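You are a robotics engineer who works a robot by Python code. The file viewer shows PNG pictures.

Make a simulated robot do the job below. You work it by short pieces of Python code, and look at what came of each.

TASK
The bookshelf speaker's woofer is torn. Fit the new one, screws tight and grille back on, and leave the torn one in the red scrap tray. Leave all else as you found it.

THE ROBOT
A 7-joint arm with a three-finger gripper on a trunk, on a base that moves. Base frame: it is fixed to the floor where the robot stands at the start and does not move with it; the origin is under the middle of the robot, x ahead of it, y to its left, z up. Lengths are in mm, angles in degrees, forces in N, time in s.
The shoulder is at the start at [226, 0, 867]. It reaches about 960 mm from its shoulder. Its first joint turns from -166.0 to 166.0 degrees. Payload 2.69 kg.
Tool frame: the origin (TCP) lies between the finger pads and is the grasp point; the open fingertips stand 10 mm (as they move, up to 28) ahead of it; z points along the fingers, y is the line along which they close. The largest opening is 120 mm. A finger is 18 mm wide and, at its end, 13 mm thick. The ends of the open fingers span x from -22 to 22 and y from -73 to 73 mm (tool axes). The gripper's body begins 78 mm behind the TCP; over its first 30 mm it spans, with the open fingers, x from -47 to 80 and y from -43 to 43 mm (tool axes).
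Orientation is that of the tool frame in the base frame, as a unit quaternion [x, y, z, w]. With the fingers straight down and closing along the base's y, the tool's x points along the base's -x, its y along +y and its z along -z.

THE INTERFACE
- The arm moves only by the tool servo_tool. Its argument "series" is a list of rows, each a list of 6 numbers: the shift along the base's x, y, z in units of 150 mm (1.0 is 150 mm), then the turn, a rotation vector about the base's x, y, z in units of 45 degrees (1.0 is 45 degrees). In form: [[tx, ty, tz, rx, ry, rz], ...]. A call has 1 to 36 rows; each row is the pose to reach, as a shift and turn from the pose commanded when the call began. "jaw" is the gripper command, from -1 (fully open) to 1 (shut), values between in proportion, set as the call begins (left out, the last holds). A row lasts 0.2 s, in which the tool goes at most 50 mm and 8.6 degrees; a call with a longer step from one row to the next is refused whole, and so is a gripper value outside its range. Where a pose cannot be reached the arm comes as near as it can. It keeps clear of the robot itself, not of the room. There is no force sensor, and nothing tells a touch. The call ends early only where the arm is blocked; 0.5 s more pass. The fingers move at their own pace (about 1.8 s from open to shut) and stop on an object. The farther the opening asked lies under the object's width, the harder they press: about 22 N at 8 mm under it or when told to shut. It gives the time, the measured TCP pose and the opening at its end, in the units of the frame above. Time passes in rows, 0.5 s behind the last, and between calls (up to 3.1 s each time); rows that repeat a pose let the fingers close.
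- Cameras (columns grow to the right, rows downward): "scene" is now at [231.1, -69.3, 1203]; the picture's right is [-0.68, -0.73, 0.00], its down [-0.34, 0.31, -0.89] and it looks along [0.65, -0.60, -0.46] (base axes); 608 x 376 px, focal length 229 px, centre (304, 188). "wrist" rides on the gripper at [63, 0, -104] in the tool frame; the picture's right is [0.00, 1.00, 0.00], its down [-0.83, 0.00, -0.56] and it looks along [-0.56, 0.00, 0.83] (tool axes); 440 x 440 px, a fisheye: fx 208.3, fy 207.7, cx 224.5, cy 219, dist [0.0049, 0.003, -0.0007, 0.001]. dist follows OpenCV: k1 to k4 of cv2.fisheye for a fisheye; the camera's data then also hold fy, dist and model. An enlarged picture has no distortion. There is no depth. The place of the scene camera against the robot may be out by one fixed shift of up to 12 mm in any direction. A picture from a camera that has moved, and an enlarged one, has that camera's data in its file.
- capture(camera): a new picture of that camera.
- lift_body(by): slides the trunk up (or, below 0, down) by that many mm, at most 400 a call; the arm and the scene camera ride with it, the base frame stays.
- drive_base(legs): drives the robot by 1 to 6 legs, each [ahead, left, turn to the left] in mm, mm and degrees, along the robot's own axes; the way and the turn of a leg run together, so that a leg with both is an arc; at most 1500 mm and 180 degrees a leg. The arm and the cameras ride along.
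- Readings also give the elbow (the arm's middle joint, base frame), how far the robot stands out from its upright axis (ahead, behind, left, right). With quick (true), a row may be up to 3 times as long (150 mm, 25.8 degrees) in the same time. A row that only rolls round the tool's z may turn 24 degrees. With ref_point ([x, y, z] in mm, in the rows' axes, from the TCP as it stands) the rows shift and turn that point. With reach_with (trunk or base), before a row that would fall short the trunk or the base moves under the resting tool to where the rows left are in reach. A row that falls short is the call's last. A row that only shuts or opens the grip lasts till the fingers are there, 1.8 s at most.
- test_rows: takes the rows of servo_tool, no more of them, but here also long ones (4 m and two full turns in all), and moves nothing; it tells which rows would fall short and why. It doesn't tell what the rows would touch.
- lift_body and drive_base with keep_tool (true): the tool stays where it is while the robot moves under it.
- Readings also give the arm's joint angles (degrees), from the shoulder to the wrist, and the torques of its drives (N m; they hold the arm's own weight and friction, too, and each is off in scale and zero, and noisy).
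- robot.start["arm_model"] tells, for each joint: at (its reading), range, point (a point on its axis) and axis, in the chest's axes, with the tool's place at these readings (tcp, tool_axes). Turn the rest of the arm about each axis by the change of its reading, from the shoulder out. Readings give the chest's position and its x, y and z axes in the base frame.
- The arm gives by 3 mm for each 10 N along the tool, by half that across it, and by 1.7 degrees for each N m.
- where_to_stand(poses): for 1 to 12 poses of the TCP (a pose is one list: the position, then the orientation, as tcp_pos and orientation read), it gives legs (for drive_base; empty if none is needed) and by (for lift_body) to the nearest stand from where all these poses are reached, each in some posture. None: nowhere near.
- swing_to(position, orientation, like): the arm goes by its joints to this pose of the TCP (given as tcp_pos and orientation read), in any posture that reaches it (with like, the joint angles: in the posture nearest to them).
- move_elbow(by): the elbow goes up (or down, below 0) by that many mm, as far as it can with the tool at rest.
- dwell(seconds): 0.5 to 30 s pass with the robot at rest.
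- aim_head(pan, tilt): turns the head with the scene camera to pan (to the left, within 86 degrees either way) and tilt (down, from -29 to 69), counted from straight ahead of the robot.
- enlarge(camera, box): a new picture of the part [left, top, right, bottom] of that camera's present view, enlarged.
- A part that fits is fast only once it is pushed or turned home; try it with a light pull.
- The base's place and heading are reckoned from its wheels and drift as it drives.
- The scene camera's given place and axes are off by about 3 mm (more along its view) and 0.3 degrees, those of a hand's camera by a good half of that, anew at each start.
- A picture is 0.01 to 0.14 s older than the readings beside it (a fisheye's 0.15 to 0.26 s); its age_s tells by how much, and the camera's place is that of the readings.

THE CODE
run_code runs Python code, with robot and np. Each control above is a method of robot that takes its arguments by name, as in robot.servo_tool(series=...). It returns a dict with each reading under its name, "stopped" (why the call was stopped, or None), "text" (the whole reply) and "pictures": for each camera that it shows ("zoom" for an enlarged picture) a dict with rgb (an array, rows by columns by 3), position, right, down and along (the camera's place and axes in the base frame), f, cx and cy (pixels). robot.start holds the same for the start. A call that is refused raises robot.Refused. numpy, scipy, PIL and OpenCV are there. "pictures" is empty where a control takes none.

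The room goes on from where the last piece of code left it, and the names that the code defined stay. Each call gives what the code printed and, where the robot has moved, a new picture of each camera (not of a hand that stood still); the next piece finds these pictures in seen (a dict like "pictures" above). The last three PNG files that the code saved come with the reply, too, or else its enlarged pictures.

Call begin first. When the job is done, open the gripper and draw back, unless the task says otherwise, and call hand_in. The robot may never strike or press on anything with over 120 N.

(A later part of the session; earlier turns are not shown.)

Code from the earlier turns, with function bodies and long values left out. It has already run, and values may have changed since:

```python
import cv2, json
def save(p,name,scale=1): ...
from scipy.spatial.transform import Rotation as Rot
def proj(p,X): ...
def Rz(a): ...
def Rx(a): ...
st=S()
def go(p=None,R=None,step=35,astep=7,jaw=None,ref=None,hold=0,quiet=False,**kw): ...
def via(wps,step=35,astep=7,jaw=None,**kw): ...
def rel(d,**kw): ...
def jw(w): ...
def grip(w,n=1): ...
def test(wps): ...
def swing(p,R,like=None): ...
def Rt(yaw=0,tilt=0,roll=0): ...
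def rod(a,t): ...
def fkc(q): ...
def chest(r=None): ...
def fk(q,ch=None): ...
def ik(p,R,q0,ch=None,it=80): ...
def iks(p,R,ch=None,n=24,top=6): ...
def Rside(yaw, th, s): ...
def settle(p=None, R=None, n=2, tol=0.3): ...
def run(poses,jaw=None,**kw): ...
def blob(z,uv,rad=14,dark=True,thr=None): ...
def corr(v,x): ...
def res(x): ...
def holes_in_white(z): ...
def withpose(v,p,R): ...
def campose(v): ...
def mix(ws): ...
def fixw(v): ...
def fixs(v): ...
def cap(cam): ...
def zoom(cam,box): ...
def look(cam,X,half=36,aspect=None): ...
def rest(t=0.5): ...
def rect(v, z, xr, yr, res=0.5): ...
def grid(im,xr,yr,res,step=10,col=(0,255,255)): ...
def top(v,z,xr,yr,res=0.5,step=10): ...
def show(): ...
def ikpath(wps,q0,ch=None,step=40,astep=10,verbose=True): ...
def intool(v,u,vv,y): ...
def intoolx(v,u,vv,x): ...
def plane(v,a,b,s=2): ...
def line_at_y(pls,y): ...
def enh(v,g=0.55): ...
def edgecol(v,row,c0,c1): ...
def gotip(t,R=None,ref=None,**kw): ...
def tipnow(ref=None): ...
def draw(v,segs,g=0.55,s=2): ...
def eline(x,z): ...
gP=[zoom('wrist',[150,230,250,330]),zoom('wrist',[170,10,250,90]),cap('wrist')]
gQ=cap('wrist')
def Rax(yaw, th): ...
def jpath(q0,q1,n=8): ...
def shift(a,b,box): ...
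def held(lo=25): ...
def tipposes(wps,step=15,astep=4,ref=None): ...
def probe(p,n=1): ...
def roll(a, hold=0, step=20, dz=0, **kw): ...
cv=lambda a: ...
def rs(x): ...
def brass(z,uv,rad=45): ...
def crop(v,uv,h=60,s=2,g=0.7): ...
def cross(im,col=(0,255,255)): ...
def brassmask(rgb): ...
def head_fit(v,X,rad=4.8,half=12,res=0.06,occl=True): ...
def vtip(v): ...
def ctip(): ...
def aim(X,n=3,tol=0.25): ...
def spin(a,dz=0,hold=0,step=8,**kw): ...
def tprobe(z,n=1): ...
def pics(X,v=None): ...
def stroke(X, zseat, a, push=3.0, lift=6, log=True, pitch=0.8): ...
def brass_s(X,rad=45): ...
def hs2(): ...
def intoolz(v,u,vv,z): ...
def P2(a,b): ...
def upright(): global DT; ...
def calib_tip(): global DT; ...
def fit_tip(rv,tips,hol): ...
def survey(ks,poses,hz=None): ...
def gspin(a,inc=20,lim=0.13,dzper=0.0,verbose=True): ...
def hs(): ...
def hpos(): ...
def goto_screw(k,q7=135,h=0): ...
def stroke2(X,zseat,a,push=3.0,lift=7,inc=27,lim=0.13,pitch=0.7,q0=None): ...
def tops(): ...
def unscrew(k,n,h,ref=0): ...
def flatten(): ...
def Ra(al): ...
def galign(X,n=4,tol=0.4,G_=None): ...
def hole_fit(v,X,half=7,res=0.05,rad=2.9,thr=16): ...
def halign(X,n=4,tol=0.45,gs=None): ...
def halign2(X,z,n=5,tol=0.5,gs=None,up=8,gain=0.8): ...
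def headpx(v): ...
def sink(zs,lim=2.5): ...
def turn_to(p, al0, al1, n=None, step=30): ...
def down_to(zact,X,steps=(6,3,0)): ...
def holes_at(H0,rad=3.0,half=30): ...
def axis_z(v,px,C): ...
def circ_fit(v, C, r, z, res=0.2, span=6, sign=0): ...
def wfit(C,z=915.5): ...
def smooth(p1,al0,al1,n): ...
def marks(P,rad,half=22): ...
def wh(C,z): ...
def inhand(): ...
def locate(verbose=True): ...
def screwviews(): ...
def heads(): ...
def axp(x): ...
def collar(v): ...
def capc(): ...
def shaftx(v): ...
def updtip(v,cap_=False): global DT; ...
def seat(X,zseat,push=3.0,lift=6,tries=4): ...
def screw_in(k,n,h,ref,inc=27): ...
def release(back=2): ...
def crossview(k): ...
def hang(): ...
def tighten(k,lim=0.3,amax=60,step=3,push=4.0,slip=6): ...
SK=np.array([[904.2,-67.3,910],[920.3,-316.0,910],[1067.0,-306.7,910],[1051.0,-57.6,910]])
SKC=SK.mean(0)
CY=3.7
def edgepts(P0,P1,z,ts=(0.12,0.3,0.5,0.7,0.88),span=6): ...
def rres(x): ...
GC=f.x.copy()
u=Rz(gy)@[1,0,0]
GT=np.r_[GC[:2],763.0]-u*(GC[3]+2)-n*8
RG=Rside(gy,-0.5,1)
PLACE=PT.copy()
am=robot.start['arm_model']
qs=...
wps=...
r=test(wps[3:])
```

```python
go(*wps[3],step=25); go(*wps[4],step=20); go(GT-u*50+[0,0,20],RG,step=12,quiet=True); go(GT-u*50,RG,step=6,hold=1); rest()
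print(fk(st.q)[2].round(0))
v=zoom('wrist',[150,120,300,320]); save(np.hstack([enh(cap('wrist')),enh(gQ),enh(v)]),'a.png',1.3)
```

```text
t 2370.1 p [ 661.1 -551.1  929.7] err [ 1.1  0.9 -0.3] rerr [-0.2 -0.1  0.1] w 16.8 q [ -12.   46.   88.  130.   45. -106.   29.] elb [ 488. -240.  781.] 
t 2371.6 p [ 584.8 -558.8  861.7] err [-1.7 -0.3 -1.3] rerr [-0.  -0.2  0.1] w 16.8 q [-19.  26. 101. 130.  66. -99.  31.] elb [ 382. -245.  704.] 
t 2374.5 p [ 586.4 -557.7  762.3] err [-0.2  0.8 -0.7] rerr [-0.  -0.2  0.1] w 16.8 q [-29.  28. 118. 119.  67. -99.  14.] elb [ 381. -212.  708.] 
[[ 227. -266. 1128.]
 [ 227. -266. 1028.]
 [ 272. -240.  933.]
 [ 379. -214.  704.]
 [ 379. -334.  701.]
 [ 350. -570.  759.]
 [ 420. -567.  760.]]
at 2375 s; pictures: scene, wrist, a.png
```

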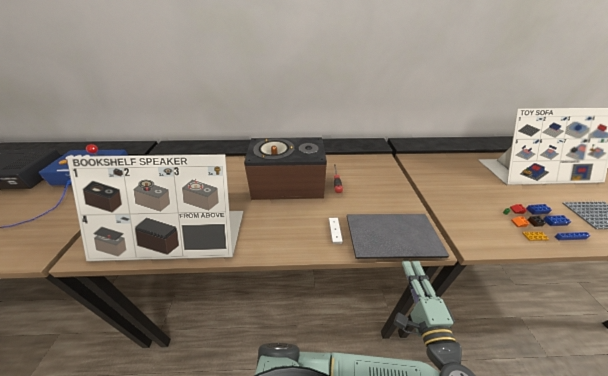

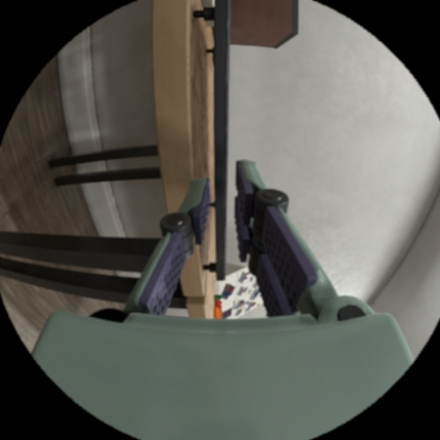

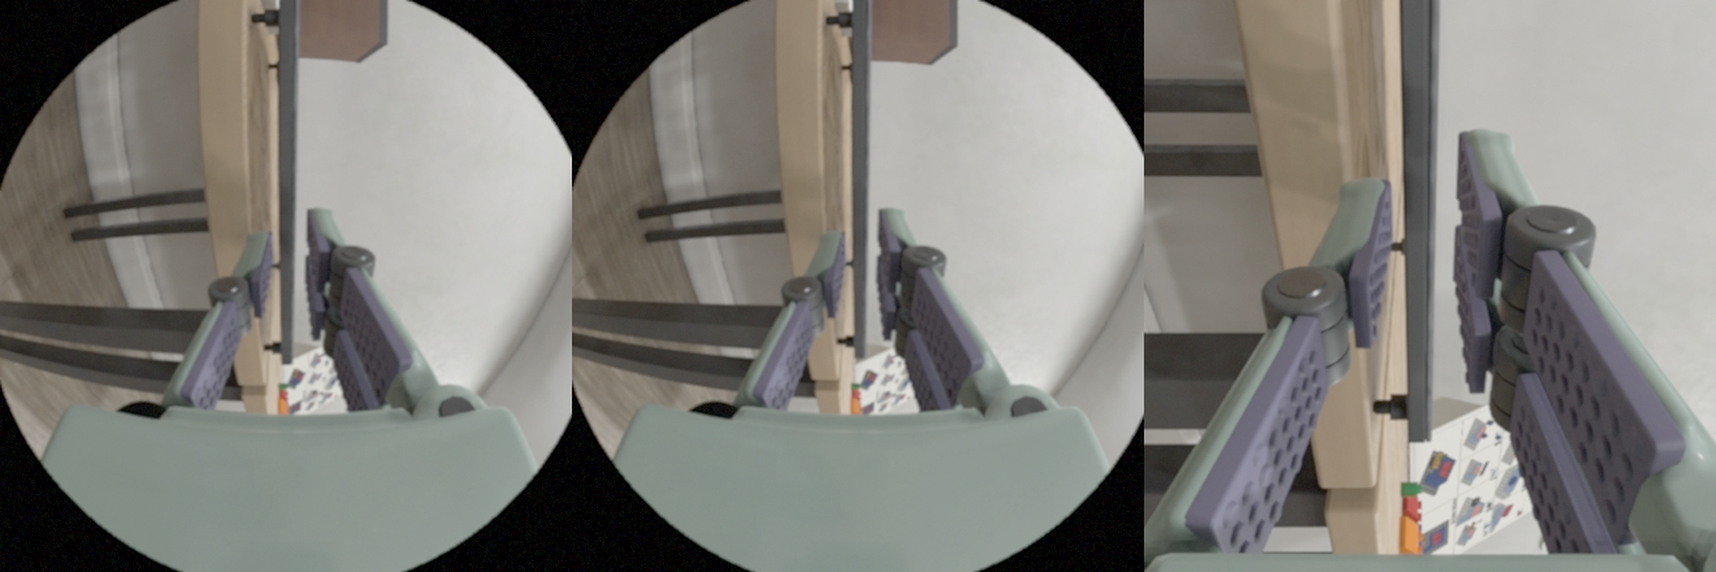

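```python
PEG=np.array([[-73.6,124.8],[-73.6,-124.8],[73.6,-124.8],[73.6,124.8]])  # FL FR RR RL
def pegs_world(c,yaw,z): return np.array([np.r_[c[:2],z]+Rz(yaw)@[p_[0],p_[1],0] for p_ in PEG])
def markpic(cam,P,half=18,extra=(),n=400):
    v=look(cam,P,half=half); im=enh(v,0.6).copy(); k=3
    c=proj(v,P); im=cv2.resize(im,None,fx=k,fy=k,interpolation=cv2.INTER_CUBIC)
    for Q,col in [(P,(255,0,0))]+[(q_,(0,255,0)) for q_ in extra]:
        c_=proj(v,Q); cv2.drawMarker(im,(int(round(c_[0]*k+1)),int(round(c_[1]*k+1))),col,cv2.MARKER_CROSS,24,1)
    x0,y0=int(c[0]*k)-n//2,int(c[1]*k)-n//2; pad=np.pad(im,((n,n),(n,n),(0,0))); return v,pad[y0+n:y0+2*n,x0+n:x0+2*n]
PW=pegs_world(GC,GC[2],741)
ims=[markpic('wrist',P+[0,0,5],extra=[P,P+[0,0,17.5]],n=440)[1] for P in PW]
save(np.hstack(ims),'a.png')
grip(14.5,2); rest(); t0=st.tau.copy(); off=st.cp-st.p; print(off)
for d_ in [35,28,22,15,8,0]:
    go(GT-u*d_+[0,0,0.3]+0.6*off,RG,step=4,hold=1,quiet=True); rest(); d=st.tau-t0; print(d_,(st.p-GT+u*d_).round(1),d.round(2))
    if np.abs(d[3:6]).max()>1.0: break
save(np.hstack([enh(cap('wrist')),enh(gP[2]),enh(zoom('wrist',[150,120,300,320]))]),'b.png',1.3)
```

```text
t 2375.8 p [ 586.2 -557.8  762.5] err [-0.3  0.7 -0.5] rerr [-0.1  0.   0.1] w 14.7 q [-29.  28. 118. 120.  67. -99.  14.] elb [ 381. -212.  708.] 
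[ 0.25 -0.79  0.5 ]
35 [-0.3 -1.6  1.4] [-0.03  0.7  -0.09  0.27 -0.01  0.    0.05]
28 [-0.4 -1.4  2.5] [ 0.    0.65 -0.22  0.12  0.04 -0.05  0.01]
22 [-0.9 -1.  -0.2] [ 0.12  0.94 -0.32  0.23  0.   -0.02  0.03]
15 [-1.1 -0.9 -0.9] [-0.19  1.26 -0.55  0.02  0.03 -0.04  0.01]
8 [-0.2 -1.9 -0.5] [-0.02  1.27 -0.48 -0.14  0.02 -0.04  0.01]
0 [-0.8 -0.9 -0.4] [-0.12  1.47 -0.69 -0.26 -0.06 -0.07  0.02]
at 2384 s; pictures: scene, wrist, a.png, b.png
```

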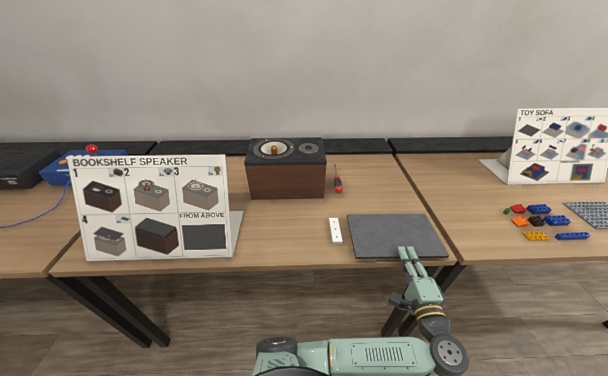

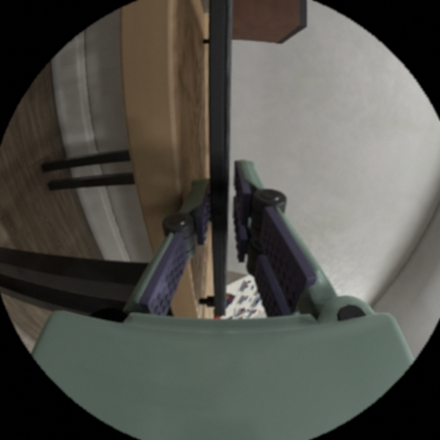

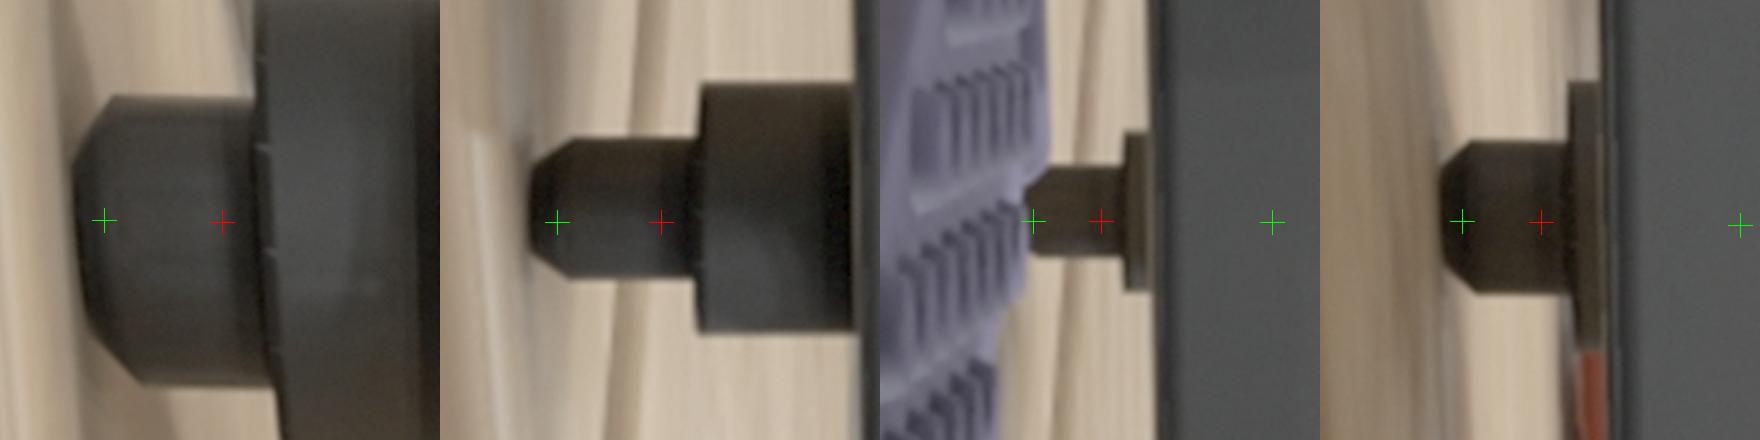

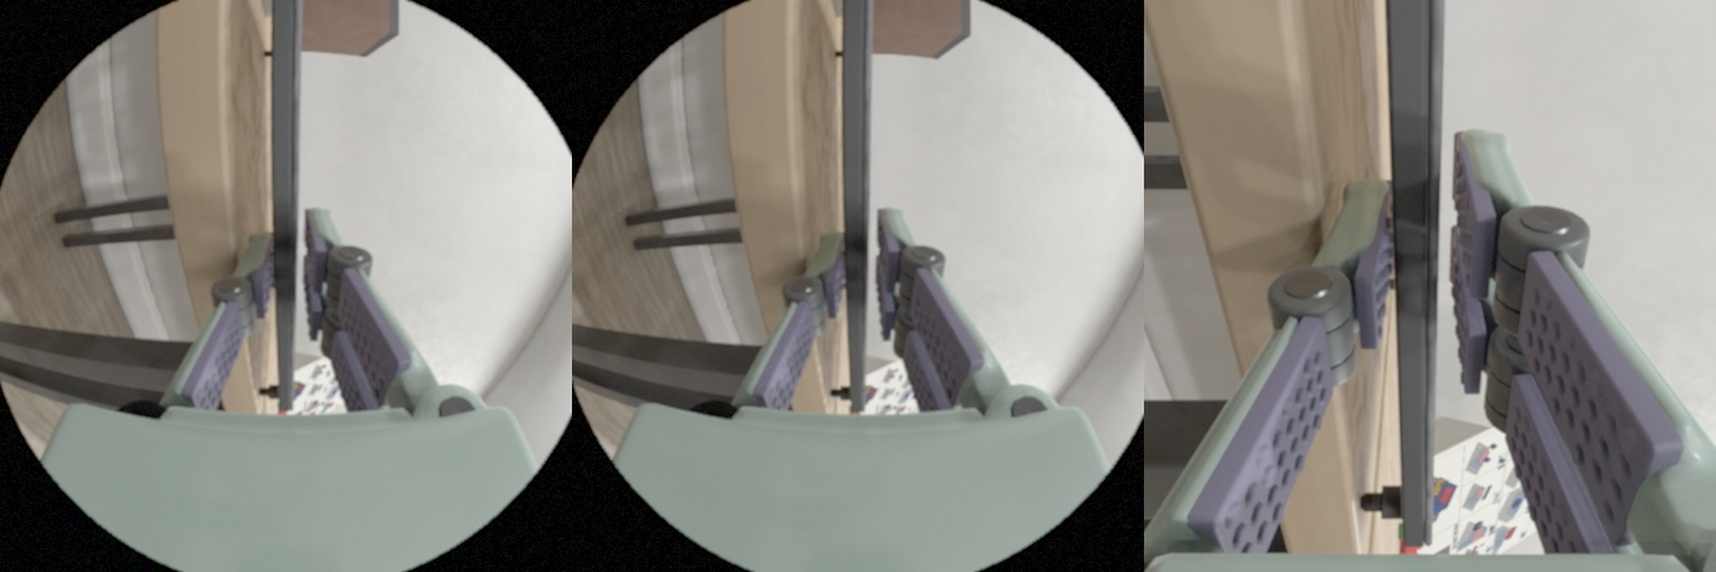

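```python
rel([0,0,-1.0],step=2,hold=1); rest(); vpre=cap('wrist')
grip(0,5); rest(); vg=cap('wrist'); print(st.tau-t0)
PTOOL=np.array([vg['tR'].T@(P-vg['tp']) for P in PW]); print(PTOOL.round(1))
i0=[markpic('wrist',P+[0,0,5],extra=[P,P+[0,0,16]],n=440)[1] for P in PW[1:]]
rel([0,0,5],step=1.5,hold=1,quiet=True); rel([0,0,8],step=2,hold=1); rest(); print(st.tau-t0); v=cap('wrist')
PW2=np.array([v['tp']+v['tR']@t for t in PTOOL]); print(PW2.round(1))
i1=[markpic('wrist',P+[0,0,5],extra=[P,P+[0,0,16]],n=440)[1] for P in PW2[1:]]
save(np.vstack([np.hstack(i0),np.hstack(i1)]),'a.png')
```

```text
t 2384.7 p [ 635.7 -557.2  762.5] err [-1.  -0.4 -0.1] rerr [-0.1  0.   0.1] w 14.7 q [-28.  30. 111. 116.  63. -93.  13.] elb [ 388. -212.  709.] 
t 2386.8 p [ 634.6 -558.5  762. ] err [-2.1 -1.7 -0.6] rerr [-0.1  0.   0.1] w 10.5 q [-28.  30. 111. 116.  63. -93.  13.] elb [ 388. -212.  709.] 
[ 0.08  1.49 -0.7   0.29  0.12 -0.03  0.02]
[[ 134.8  -20.5   15. ]
 [-114.8  -21.2   14.6]
 [-115.   -22.4  161.8]
 [ 134.6  -21.8  162.2]]
t 2389.5 p [ 634.7 -557.   775.5] err [-2.  -0.2 -0.1] rerr [-0.2  0.2  0.1] w 10.5 q [-28.  30. 110. 118.  62. -94.  15.] elb [ 394. -212.  710.] 
[-0.14  1.97 -0.77  0.23  0.35  0.1   0.03]
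[[ 644.  -421.6  753.5]
 [ 655.  -670.9  753.7]
 [ 802.  -664.5  753.2]
 [ 791.1 -415.1  753.1]]
at 2390 s; pictures: scene, wrist, a.png
```

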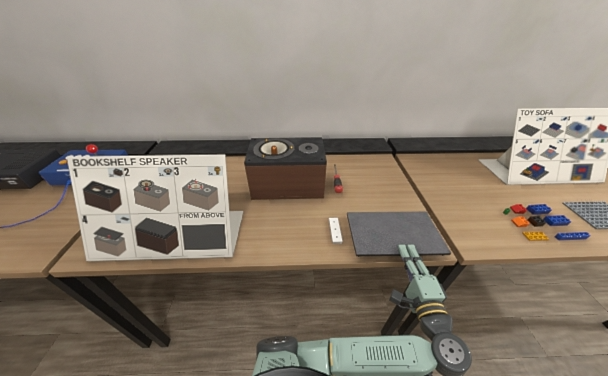

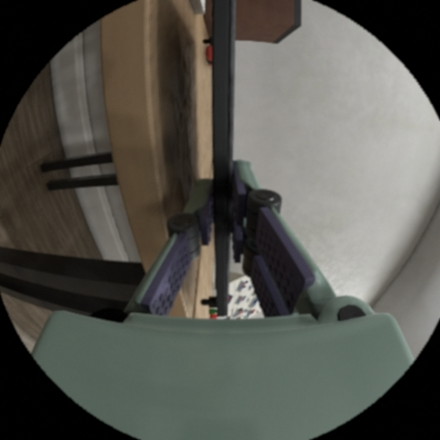

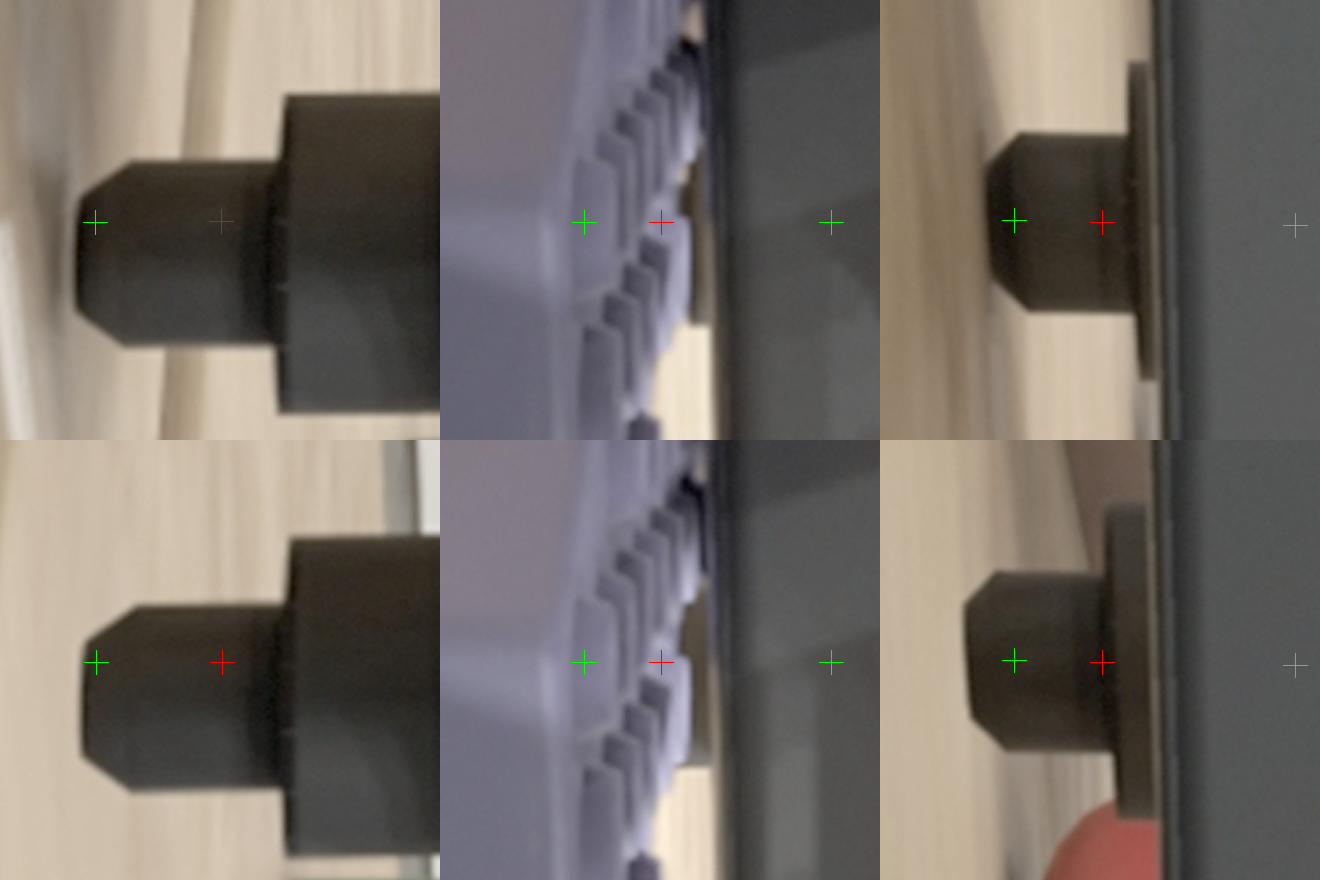

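```python
PTOOL=np.array([[134.4,-21.0,13.6],[-115.2,-21.3,13.2],[-115.4,-23.5,160.4],[134.2,-23.2,160.8]])
def smoothR(p1,R1,n):
    p0=st.cp.copy(); R0=st.cR.copy(); p1=np.array(p1,float); s=np.linspace(0,1,n+1)[1:]; s=s*s*(3-2*s); rv=Rot.from_matrix(R1@R0.T).as_rotvec()
    return run([(p0+(p1-p0)*u_,Rot.from_rotvec(rv*u_).as_matrix()@R0) for u_ in s])
def fitpose(S_,h,PT_=None,pitch=0.0):
    # tool pose that puts the peg tips h above the sockets (pitch>0: rear lower)
    PT_=PTOOL if PT_ is None else PT_
    T_=S_+[0,0,h]; T_=T_.copy(); T_[2:,2]-=147.2*np.tan(np.radians(pitch))
    R_,_=Rot.align_vectors(T_-T_.mean(0),PT_-PT_.mean(0)); R_=R_.as_matrix(); return T_.mean(0)-R_@PT_.mean(0),R_
pP,RP=fitpose(SK,30); print(pP,RP.round(3))
smoothR([650,-555,925],st.cR,16); held(9)
smoothR([760,-330,968],RP,24); held(9); show()
smoothR([pP[0],-300,968],RP,14); held(9)
smoothR(pP,RP,12); held(9); show(); rest(); print(fk(st.q)[2].round(0))
s=look('scene',SKC+[0,0,10],half=40); save(enh(s,0.5),'b.png',2)
```

```text
[ 899.12 -202.11  960.96] [[-0.07 -0.01  1.  ]
 [ 1.    0.    0.07]
 [-0.    1.    0.01]]
t 2398.7 p [ 758.4 -331.1  967.9] err [-1.6 -1.1 -0.1] rerr [-0.1  0.2  0.1] w 10.5 q [-55.  38.  83. 140.  24. -74.  42.] elb [379. -96. 747.] 
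t 2404.5 p [ 898.8 -203.9  961.7] err [-0.4 -1.8  0.7] rerr [-0.1 -0.   0.1] w 10.5 q [-59.  48.  72. 115.   8. -49.  39.] elb [393. -39. 797.] 
[[ 229. -266. 1129.]
 [ 229. -266. 1029.]
 [ 268. -195.  958.]
 [ 393.  -41.  799.]
 [ 498.  -87.  838.]
 [ 664. -219.  958.]
 [ 734. -215.  959.]]
at 2405 s; pictures: scene, wrist, b.png
```

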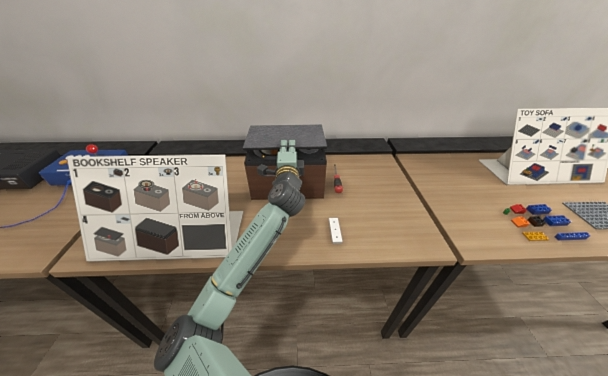

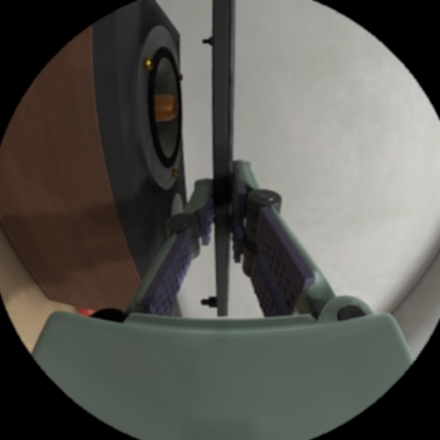

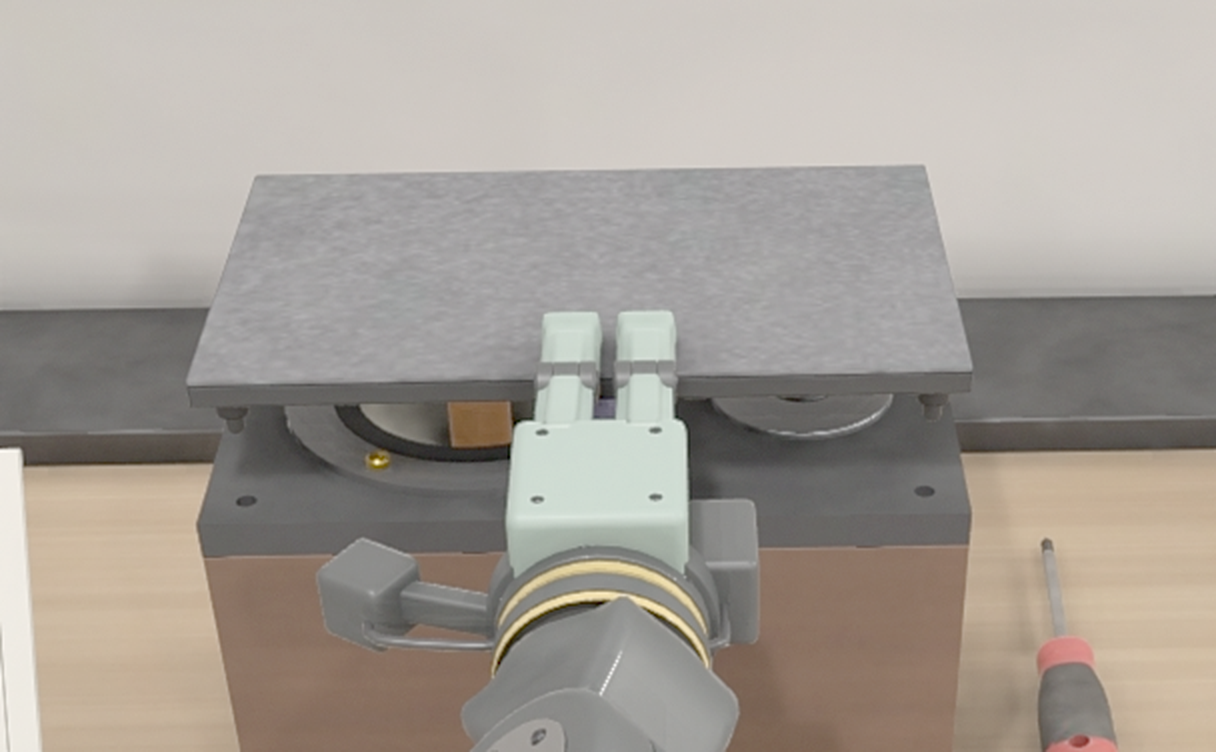

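```python
def gviews(n=520):
    v=cap('wrist'); PW_=np.array([v['tp']+v['tR']@t for t in PTOOL]); print('model pegs - sockets',(PW_-SK).round(1).tolist())
    ims=[]
    for k in (1,3):
        M=(PW_[k]+SK[k])/2; vv=look('wrist',M,half=26); im=cv2.resize(enh(vv,0.5),None,fx=2,fy=2,interpolation=cv2.INTER_CUBIC)
        for Q,col in [(PW_[k],(0,255,0)),(SK[k],(255,0,0))]:
            c_=proj(vv,Q); cv2.drawMarker(im,(int(round(c_[0]*2+.5)),int(round(c_[1]*2+.5))),col,cv2.MARKER_CROSS,16,1)
        c=proj(vv,M)*2; pad=np.pad(im,((n,n),(n,n),(0,0))); x0,y0=int(c[0])-n//2,int(c[1])-n//2; ims.append(pad[y0+n:y0+2*n,x0+n:x0+2*n])
    sc=[]
    for k in (0,1):
        M=(PW_[k]+SK[k])/2; s=look('scene',M,half=19); c=proj(s,M+[0,-5.5,5]); a=enh(s,0.5); x0,y0=int(c[0])-65,int(c[1])-65
        sc.append(cv2.resize(a[y0:y0+130,x0:x0+130],(n,n),interpolation=cv2.INTER_CUBIC))
    return np.vstack([np.hstack(sc),np.hstack(ims)])
pP,RP=fitpose(SK,14); off=np.array([0.4,1.5,-0.3]); go(pP+off,RP,step=4,hold=1); rest(); t0=st.tau.copy()
save(gviews(),'a.png',1.2)
```

```text
t 2406.3 p [ 898.4 -203.3  944.2] err [-1.1 -2.7 -0.5] rerr [-0.2 -0.1  0.2] w 10.5 q [-60.  46.  73. 115.  10. -47.  39.] elb [387. -46. 787.] 
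model pegs - sockets [[-1.3, 0.2, 13.1], [-0.6, -0.2, 13.8], [-0.4, 0.5, 13.9], [-1.2, 0.4, 13.2]]
at 2407 s; pictures: scene, wrist, a.png
```

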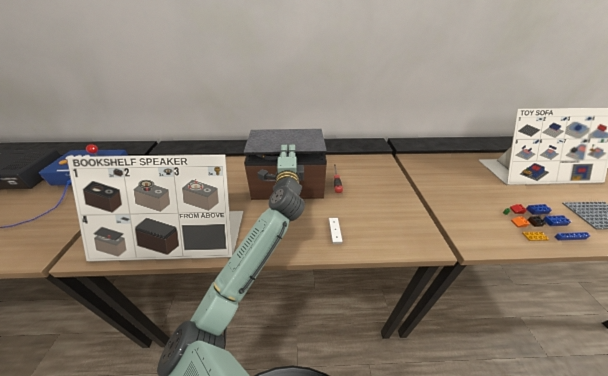

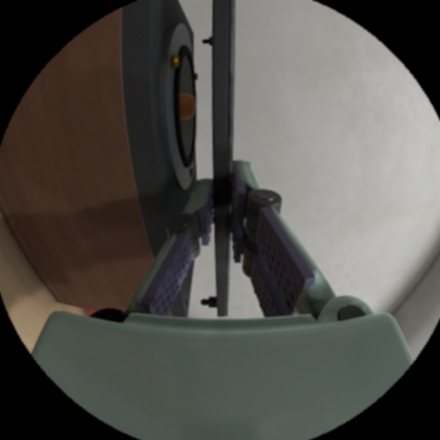

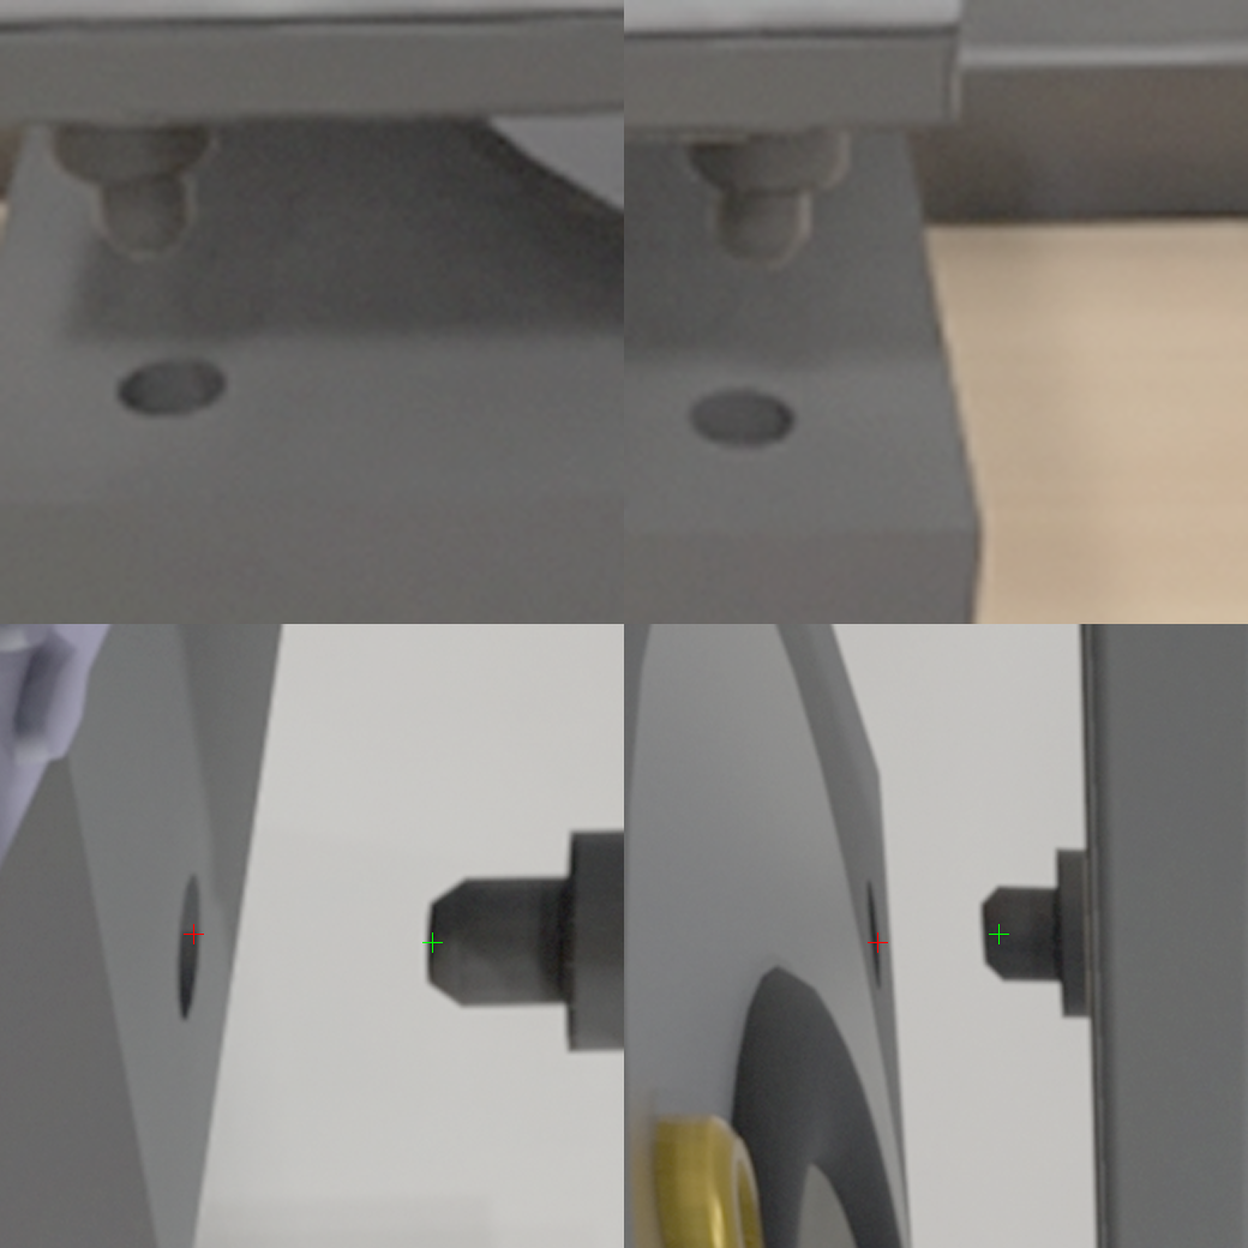

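```python
PTOOL[2:,1]-=1.2; SK=SK+[-0.8,0.25,0]
pP,RP=fitpose(SK,4.5,pitch=0.3); RP=Rz(-0.15)@RP; off=st.cp-st.p; off=np.array([0.8,1.7,0.3])
go(pP+off+[0,0,5],RP,step=3,quiet=True); go(pP+off,RP,step=2,hold=1); rest(); t0=st.tau.copy()
save(gviews(),'a.png',1.2)
s=look('scene',SK[0],half=19); print((proj(s,SK[0]+[0,0,4.5])-proj(s,SK[0]))*4*1.2); s=look('scene',SK[1],half=19); print((proj(s,SK[1]+[0,0,4.5])-proj(s,SK[1]))*4*1.2)
```

```text
t 2408.5 p [ 897.  -201.6  934.2] err [-2.1 -1.4 -1.5] rerr [-0.2  0.   0.2] w 10.5 q [-61.  45.  74. 115.  11. -46.  39.] elb [379. -52. 783.] 
model pegs - sockets [[-2.0, 0.5, 3.3], [-1.4, 0.2, 4.1], [-1.2, 0.7, 3.1], [-1.9, 0.7, 2.3]]
[ -9.24 -52.42]
[  3.48 -52.2 ]
at 2409 s; pictures: scene, wrist, a.png
```

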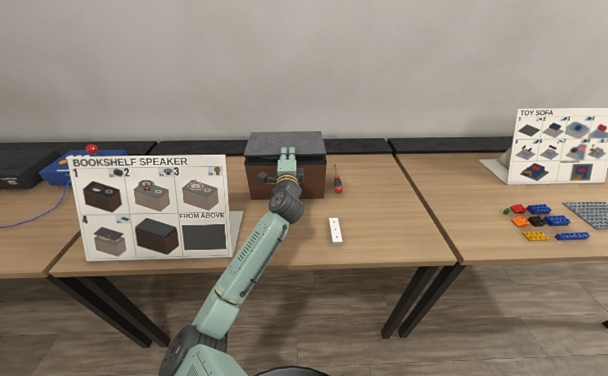

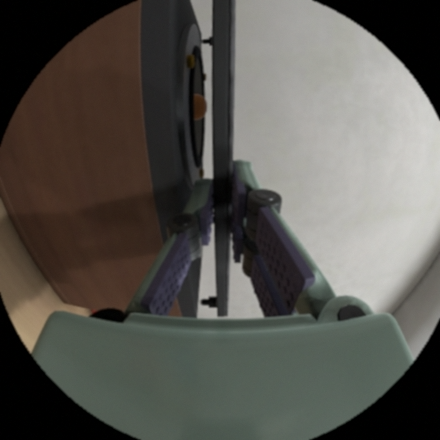

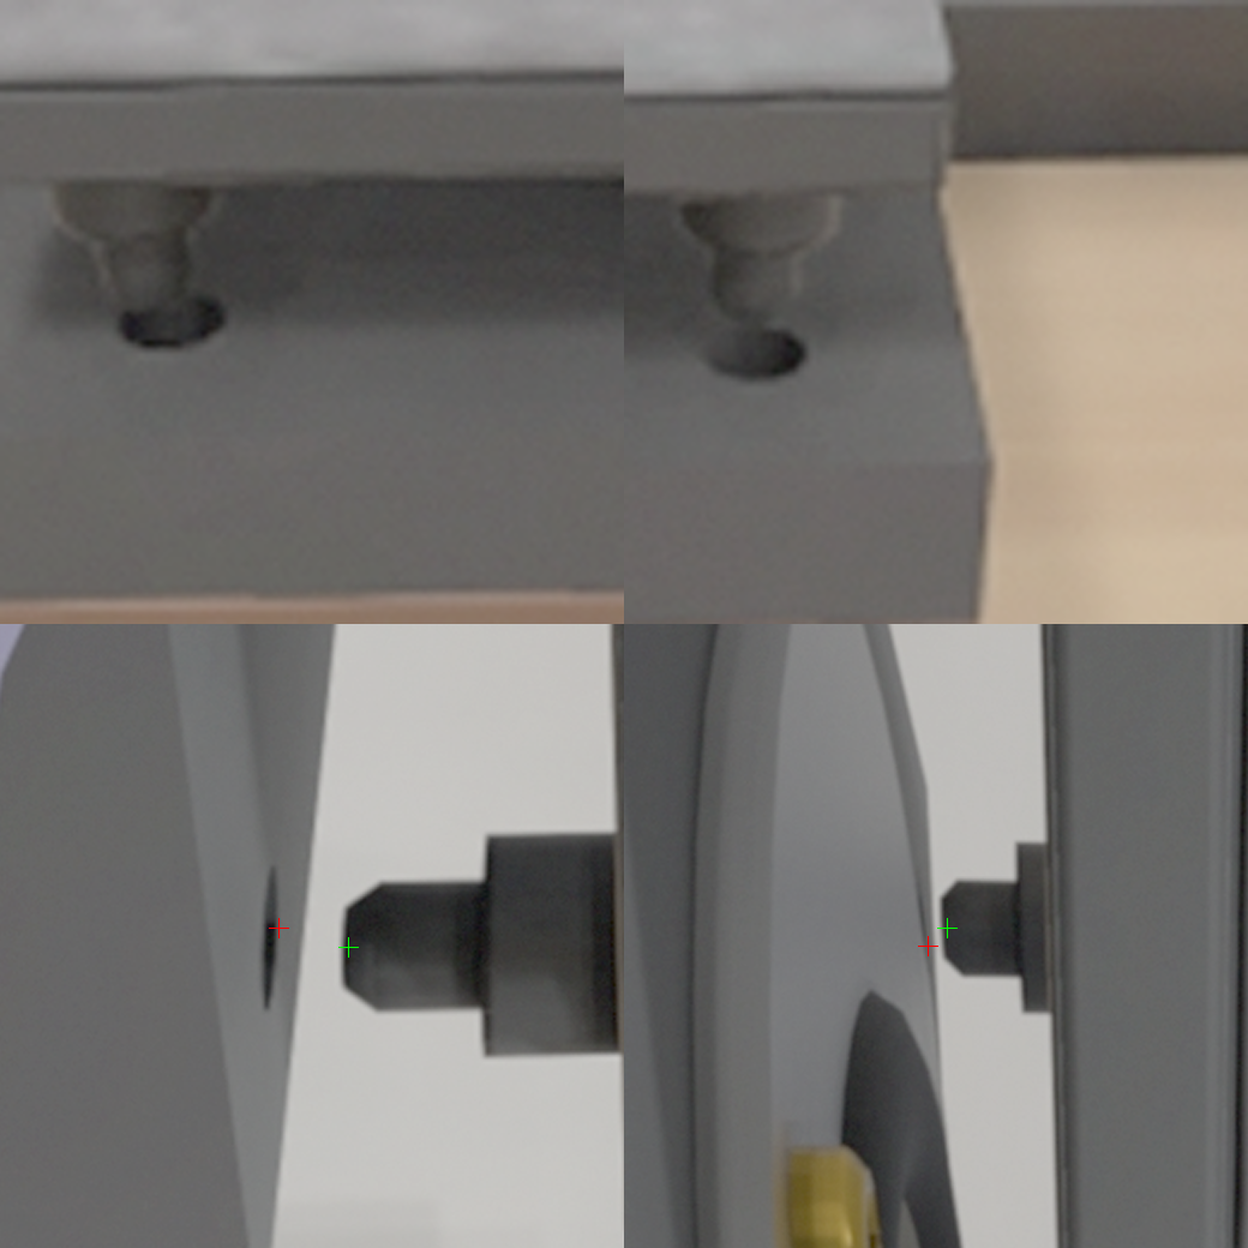

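```python
RP2=Rx(0.2)@Rz(-0.2)@RP; p=st.cp+[1.4,-0.3,-0.6]
go(p+[0,0,4],RP2,step=2,quiet=True); go(p,RP2,step=2,hold=1); rest(); t0=st.tau.copy()
save(gviews(),'a.png',1.2)
```

```text
t 2410.4 p [ 897.8 -200.   934.1] err [-2.6  0.5 -1. ] rerr [ 0.1 -0.3 -0.1] w 10.5 q [-61.  45.  74. 114.  11. -45.  40.] elb [379. -48. 782.] 
model pegs - sockets [[0.0, 2.6, 3.4], [-1.9, 2.1, 2.4], [-1.6, 1.2, 2.3], [0.2, 1.3, 3.3]]
at 2411 s; pictures: scene, wrist, a.png
```

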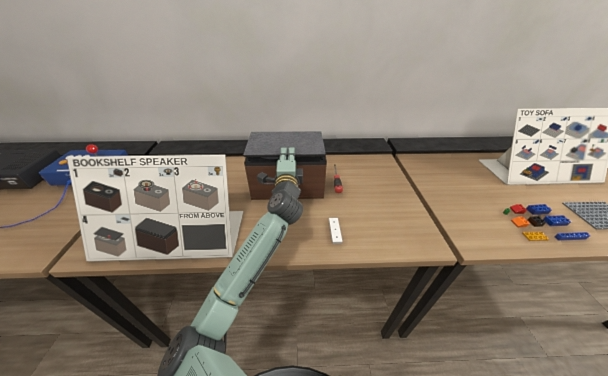

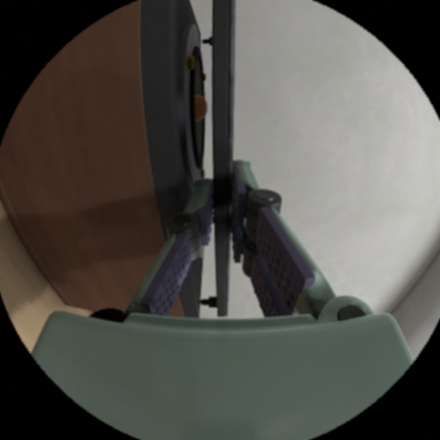

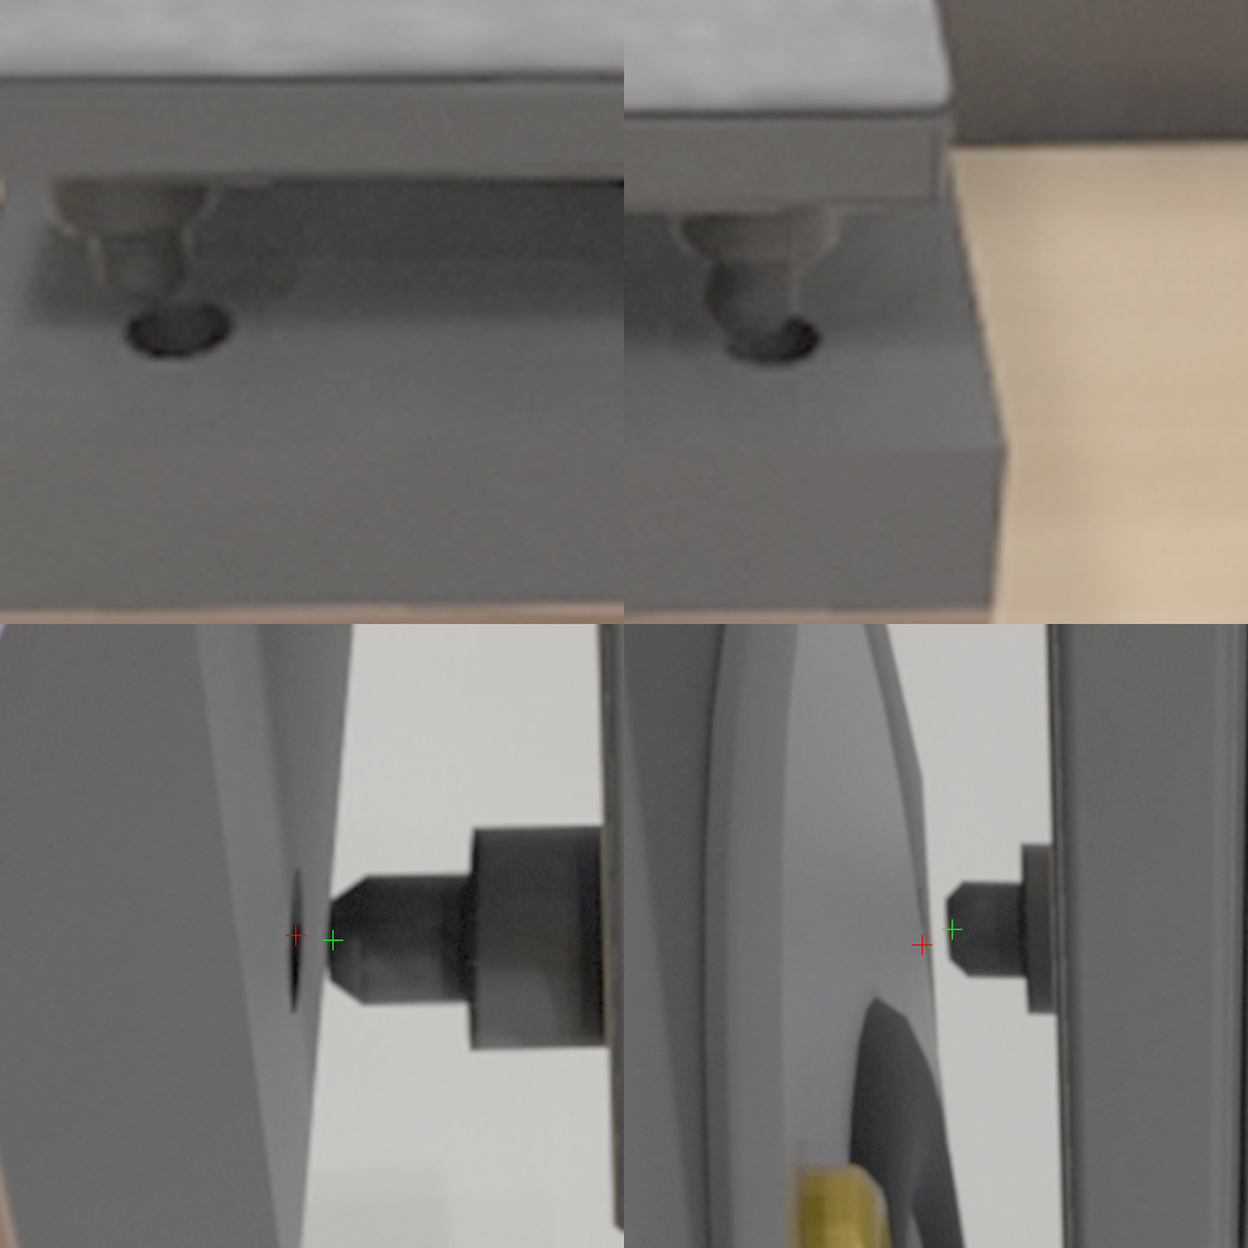

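```python
def gerr():
    rest(); v=cap('wrist'); PW_=np.array([v['tp']+v['tR']@t for t in PTOOL]); return PW_-SK
RP2=Rx(0.1)@Rz(-0.1)@RP; p=st.cp+[0.3,-0.9,0]
for i in range(7):
    go(p+[0,0,4],RP2,step=2,quiet=True); go(p,RP2,step=2,hold=1,quiet=True); E_=gerr(); print(p.round(1),E_.round(1).tolist())
    if np.linalg.norm(E_[:,:2]+[0.3,0],axis=1).max()<1.15: break
    m=E_.mean(0); yaw=np.degrees(((E_[1,0]+E_[2,0])-(E_[0,0]+E_[3,0]))/2/249.6)
    p=p-0.45*np.array([m[0]+0.3,m[1],m[2]-2.8]); RP2=Rz(-0.3*yaw)@RP2
save(gviews(),'a.png',1.2)
```

```text
[ 900.7 -201.4  935.1] [[2.5, 0.6, 3.1], [0.8, 0.1, 1.9], [1.1, -0.6, 1.7], [2.7, -0.5, 3.0]]
[ 899.8 -201.3  935.3] [[0.4, 0.6, 4.4], [0.6, 0.2, 3.4], [0.8, 0.6, 2.7], [0.5, 0.6, 3.7]]
[ 899.4 -201.5  934.9] [[1.6, 0.0, 4.7], [1.4, -0.3, 3.6], [1.6, -0.2, 2.8], [1.7, -0.2, 3.9]]
[ 898.6 -201.5  934.5] [[-1.2, 0.3, 5.1], [-0.9, -0.1, 3.6], [-0.7, 0.3, 3.0], [-1.1, 0.3, 4.5]]
model pegs - sockets [[-1.2, 0.3, 5.1], [-0.9, -0.1, 3.6], [-0.7, 0.3, 3.0], [-1.1, 0.3, 4.5]]
at 2419 s; pictures: scene, wrist, a.png
```

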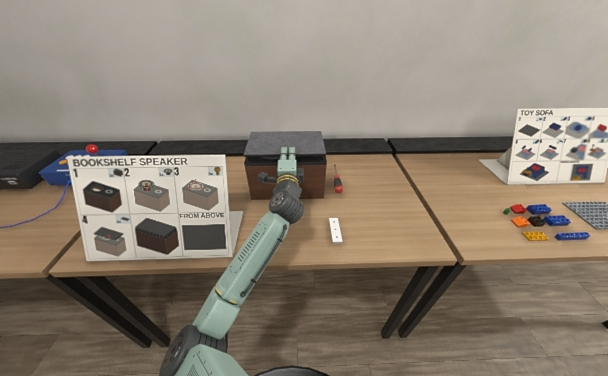

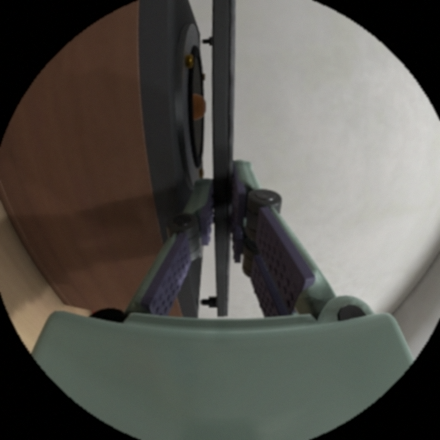

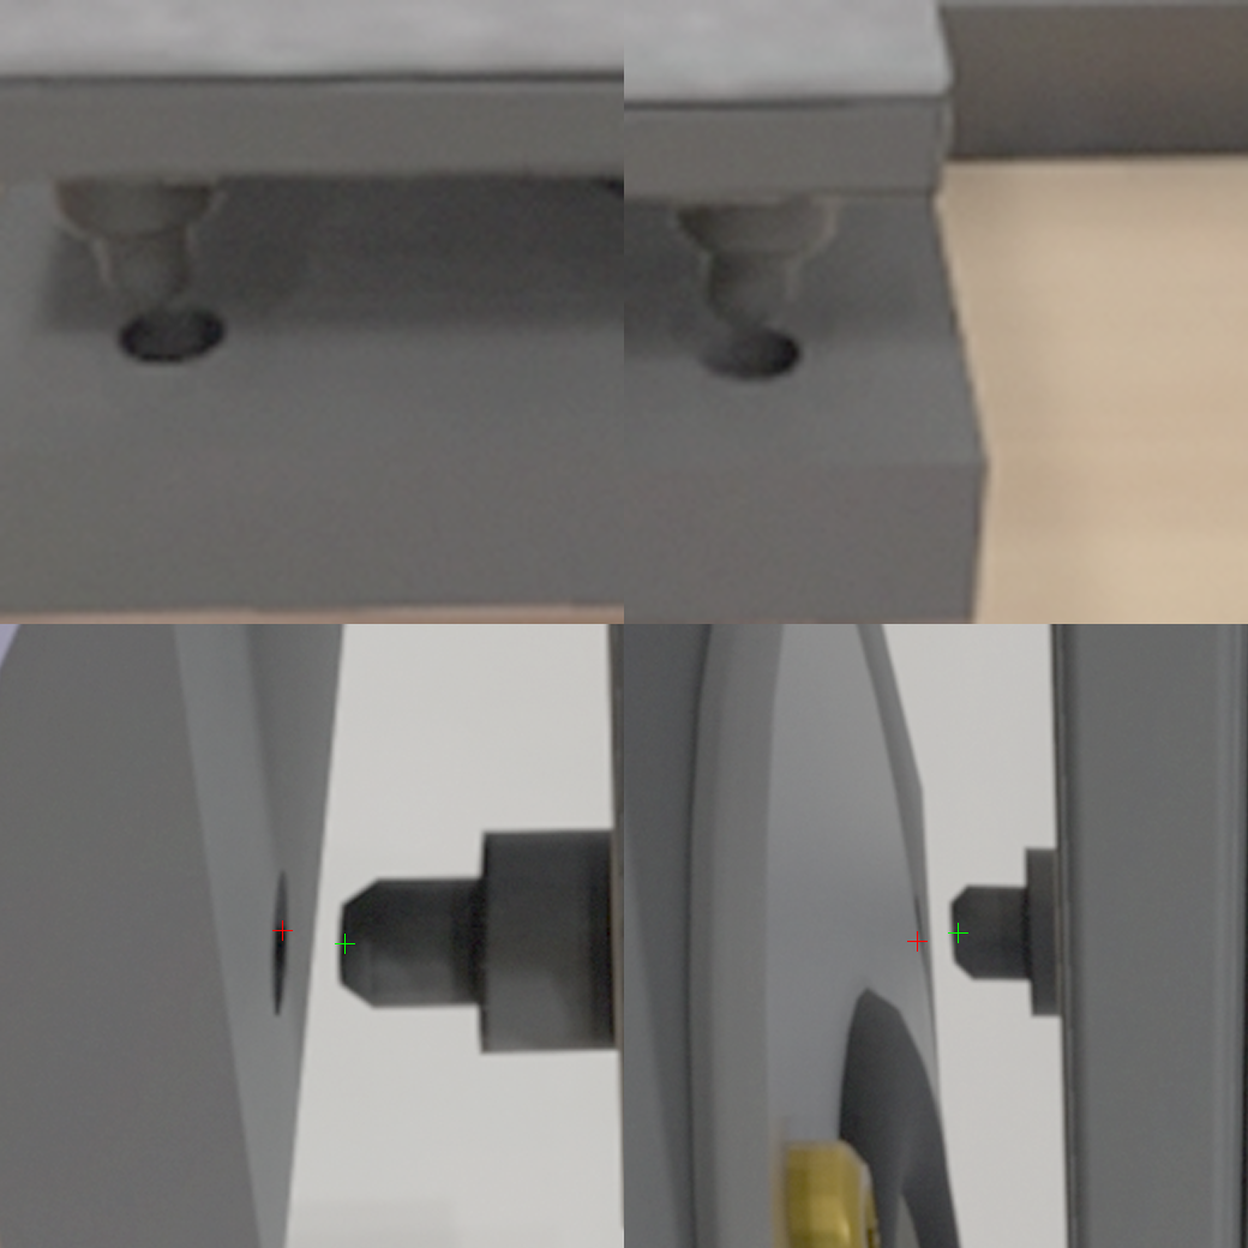

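```python
t0=st.tau.copy(); RP2=Rx(-0.15)@RP2; p=p+[0.2,-0.3,0]
for i in range(6):
    p[2]-=1.5; go(p,RP2,step=1.5,hold=1,quiet=True); E_=gerr(); d=st.tau-t0; print(p.round(1),E_.round(1).tolist(),d.round(2))
    if np.abs(d[4:6]).max()>1.0 or abs(d[1])>2.5 or E_[:2,2].mean()<-3: break
save(gviews(),'a.png',1.2)
```

```text
[ 898.8 -201.8  933. ] [[-1.5, -1.2, 2.4], [-1.0, -1.5, 1.1], [-0.8, -1.0, 0.5], [-1.4, -1.1, 1.8]] [ 0.18  0.09  0.11  0.08  0.02  0.02 -0.02]
[ 898.8 -201.8  931.5] [[-0.7, -0.7, 1.2], [-0.2, -1.0, -0.3], [0.0, -0.4, -1.0], [-0.6, -0.5, 0.5]] [ 0.03 -0.15 -0.08  0.2   0.01  0.02 -0.02]
[ 898.8 -201.8  930. ] [[-1.0, 0.1, -0.8], [-1.3, -0.3, 0.0], [-1.1, -0.2, -0.8], [-0.9, -0.2, -1.6]] [-0.29 -0.54  0.52 -0.55 -0.25 -0.27 -0.03]
[ 898.8 -201.8  928.5] [[-0.9, 0.2, -0.8], [-0.7, -0.1, 0.3], [-0.5, 0.2, -0.2], [-0.7, 0.2, -1.3]] [-0.12 -2.25  2.02 -2.05 -0.67 -0.82 -0.02]
[ 898.8 -201.8  927. ] [[-0.8, 0.2, -0.8], [-0.8, -0.2, 0.3], [-0.6, 0.1, 0.3], [-0.7, 0.1, -0.8]] [-0.41 -4.13  3.37 -3.23 -1.08 -1.49  0.03]
model pegs - sockets [[-0.8, 0.2, -0.8], [-0.8, -0.2, 0.3], [-0.6, 0.1, 0.3], [-0.7, 0.1, -0.8]]
at 2425 s; pictures: scene, wrist, a.png
```

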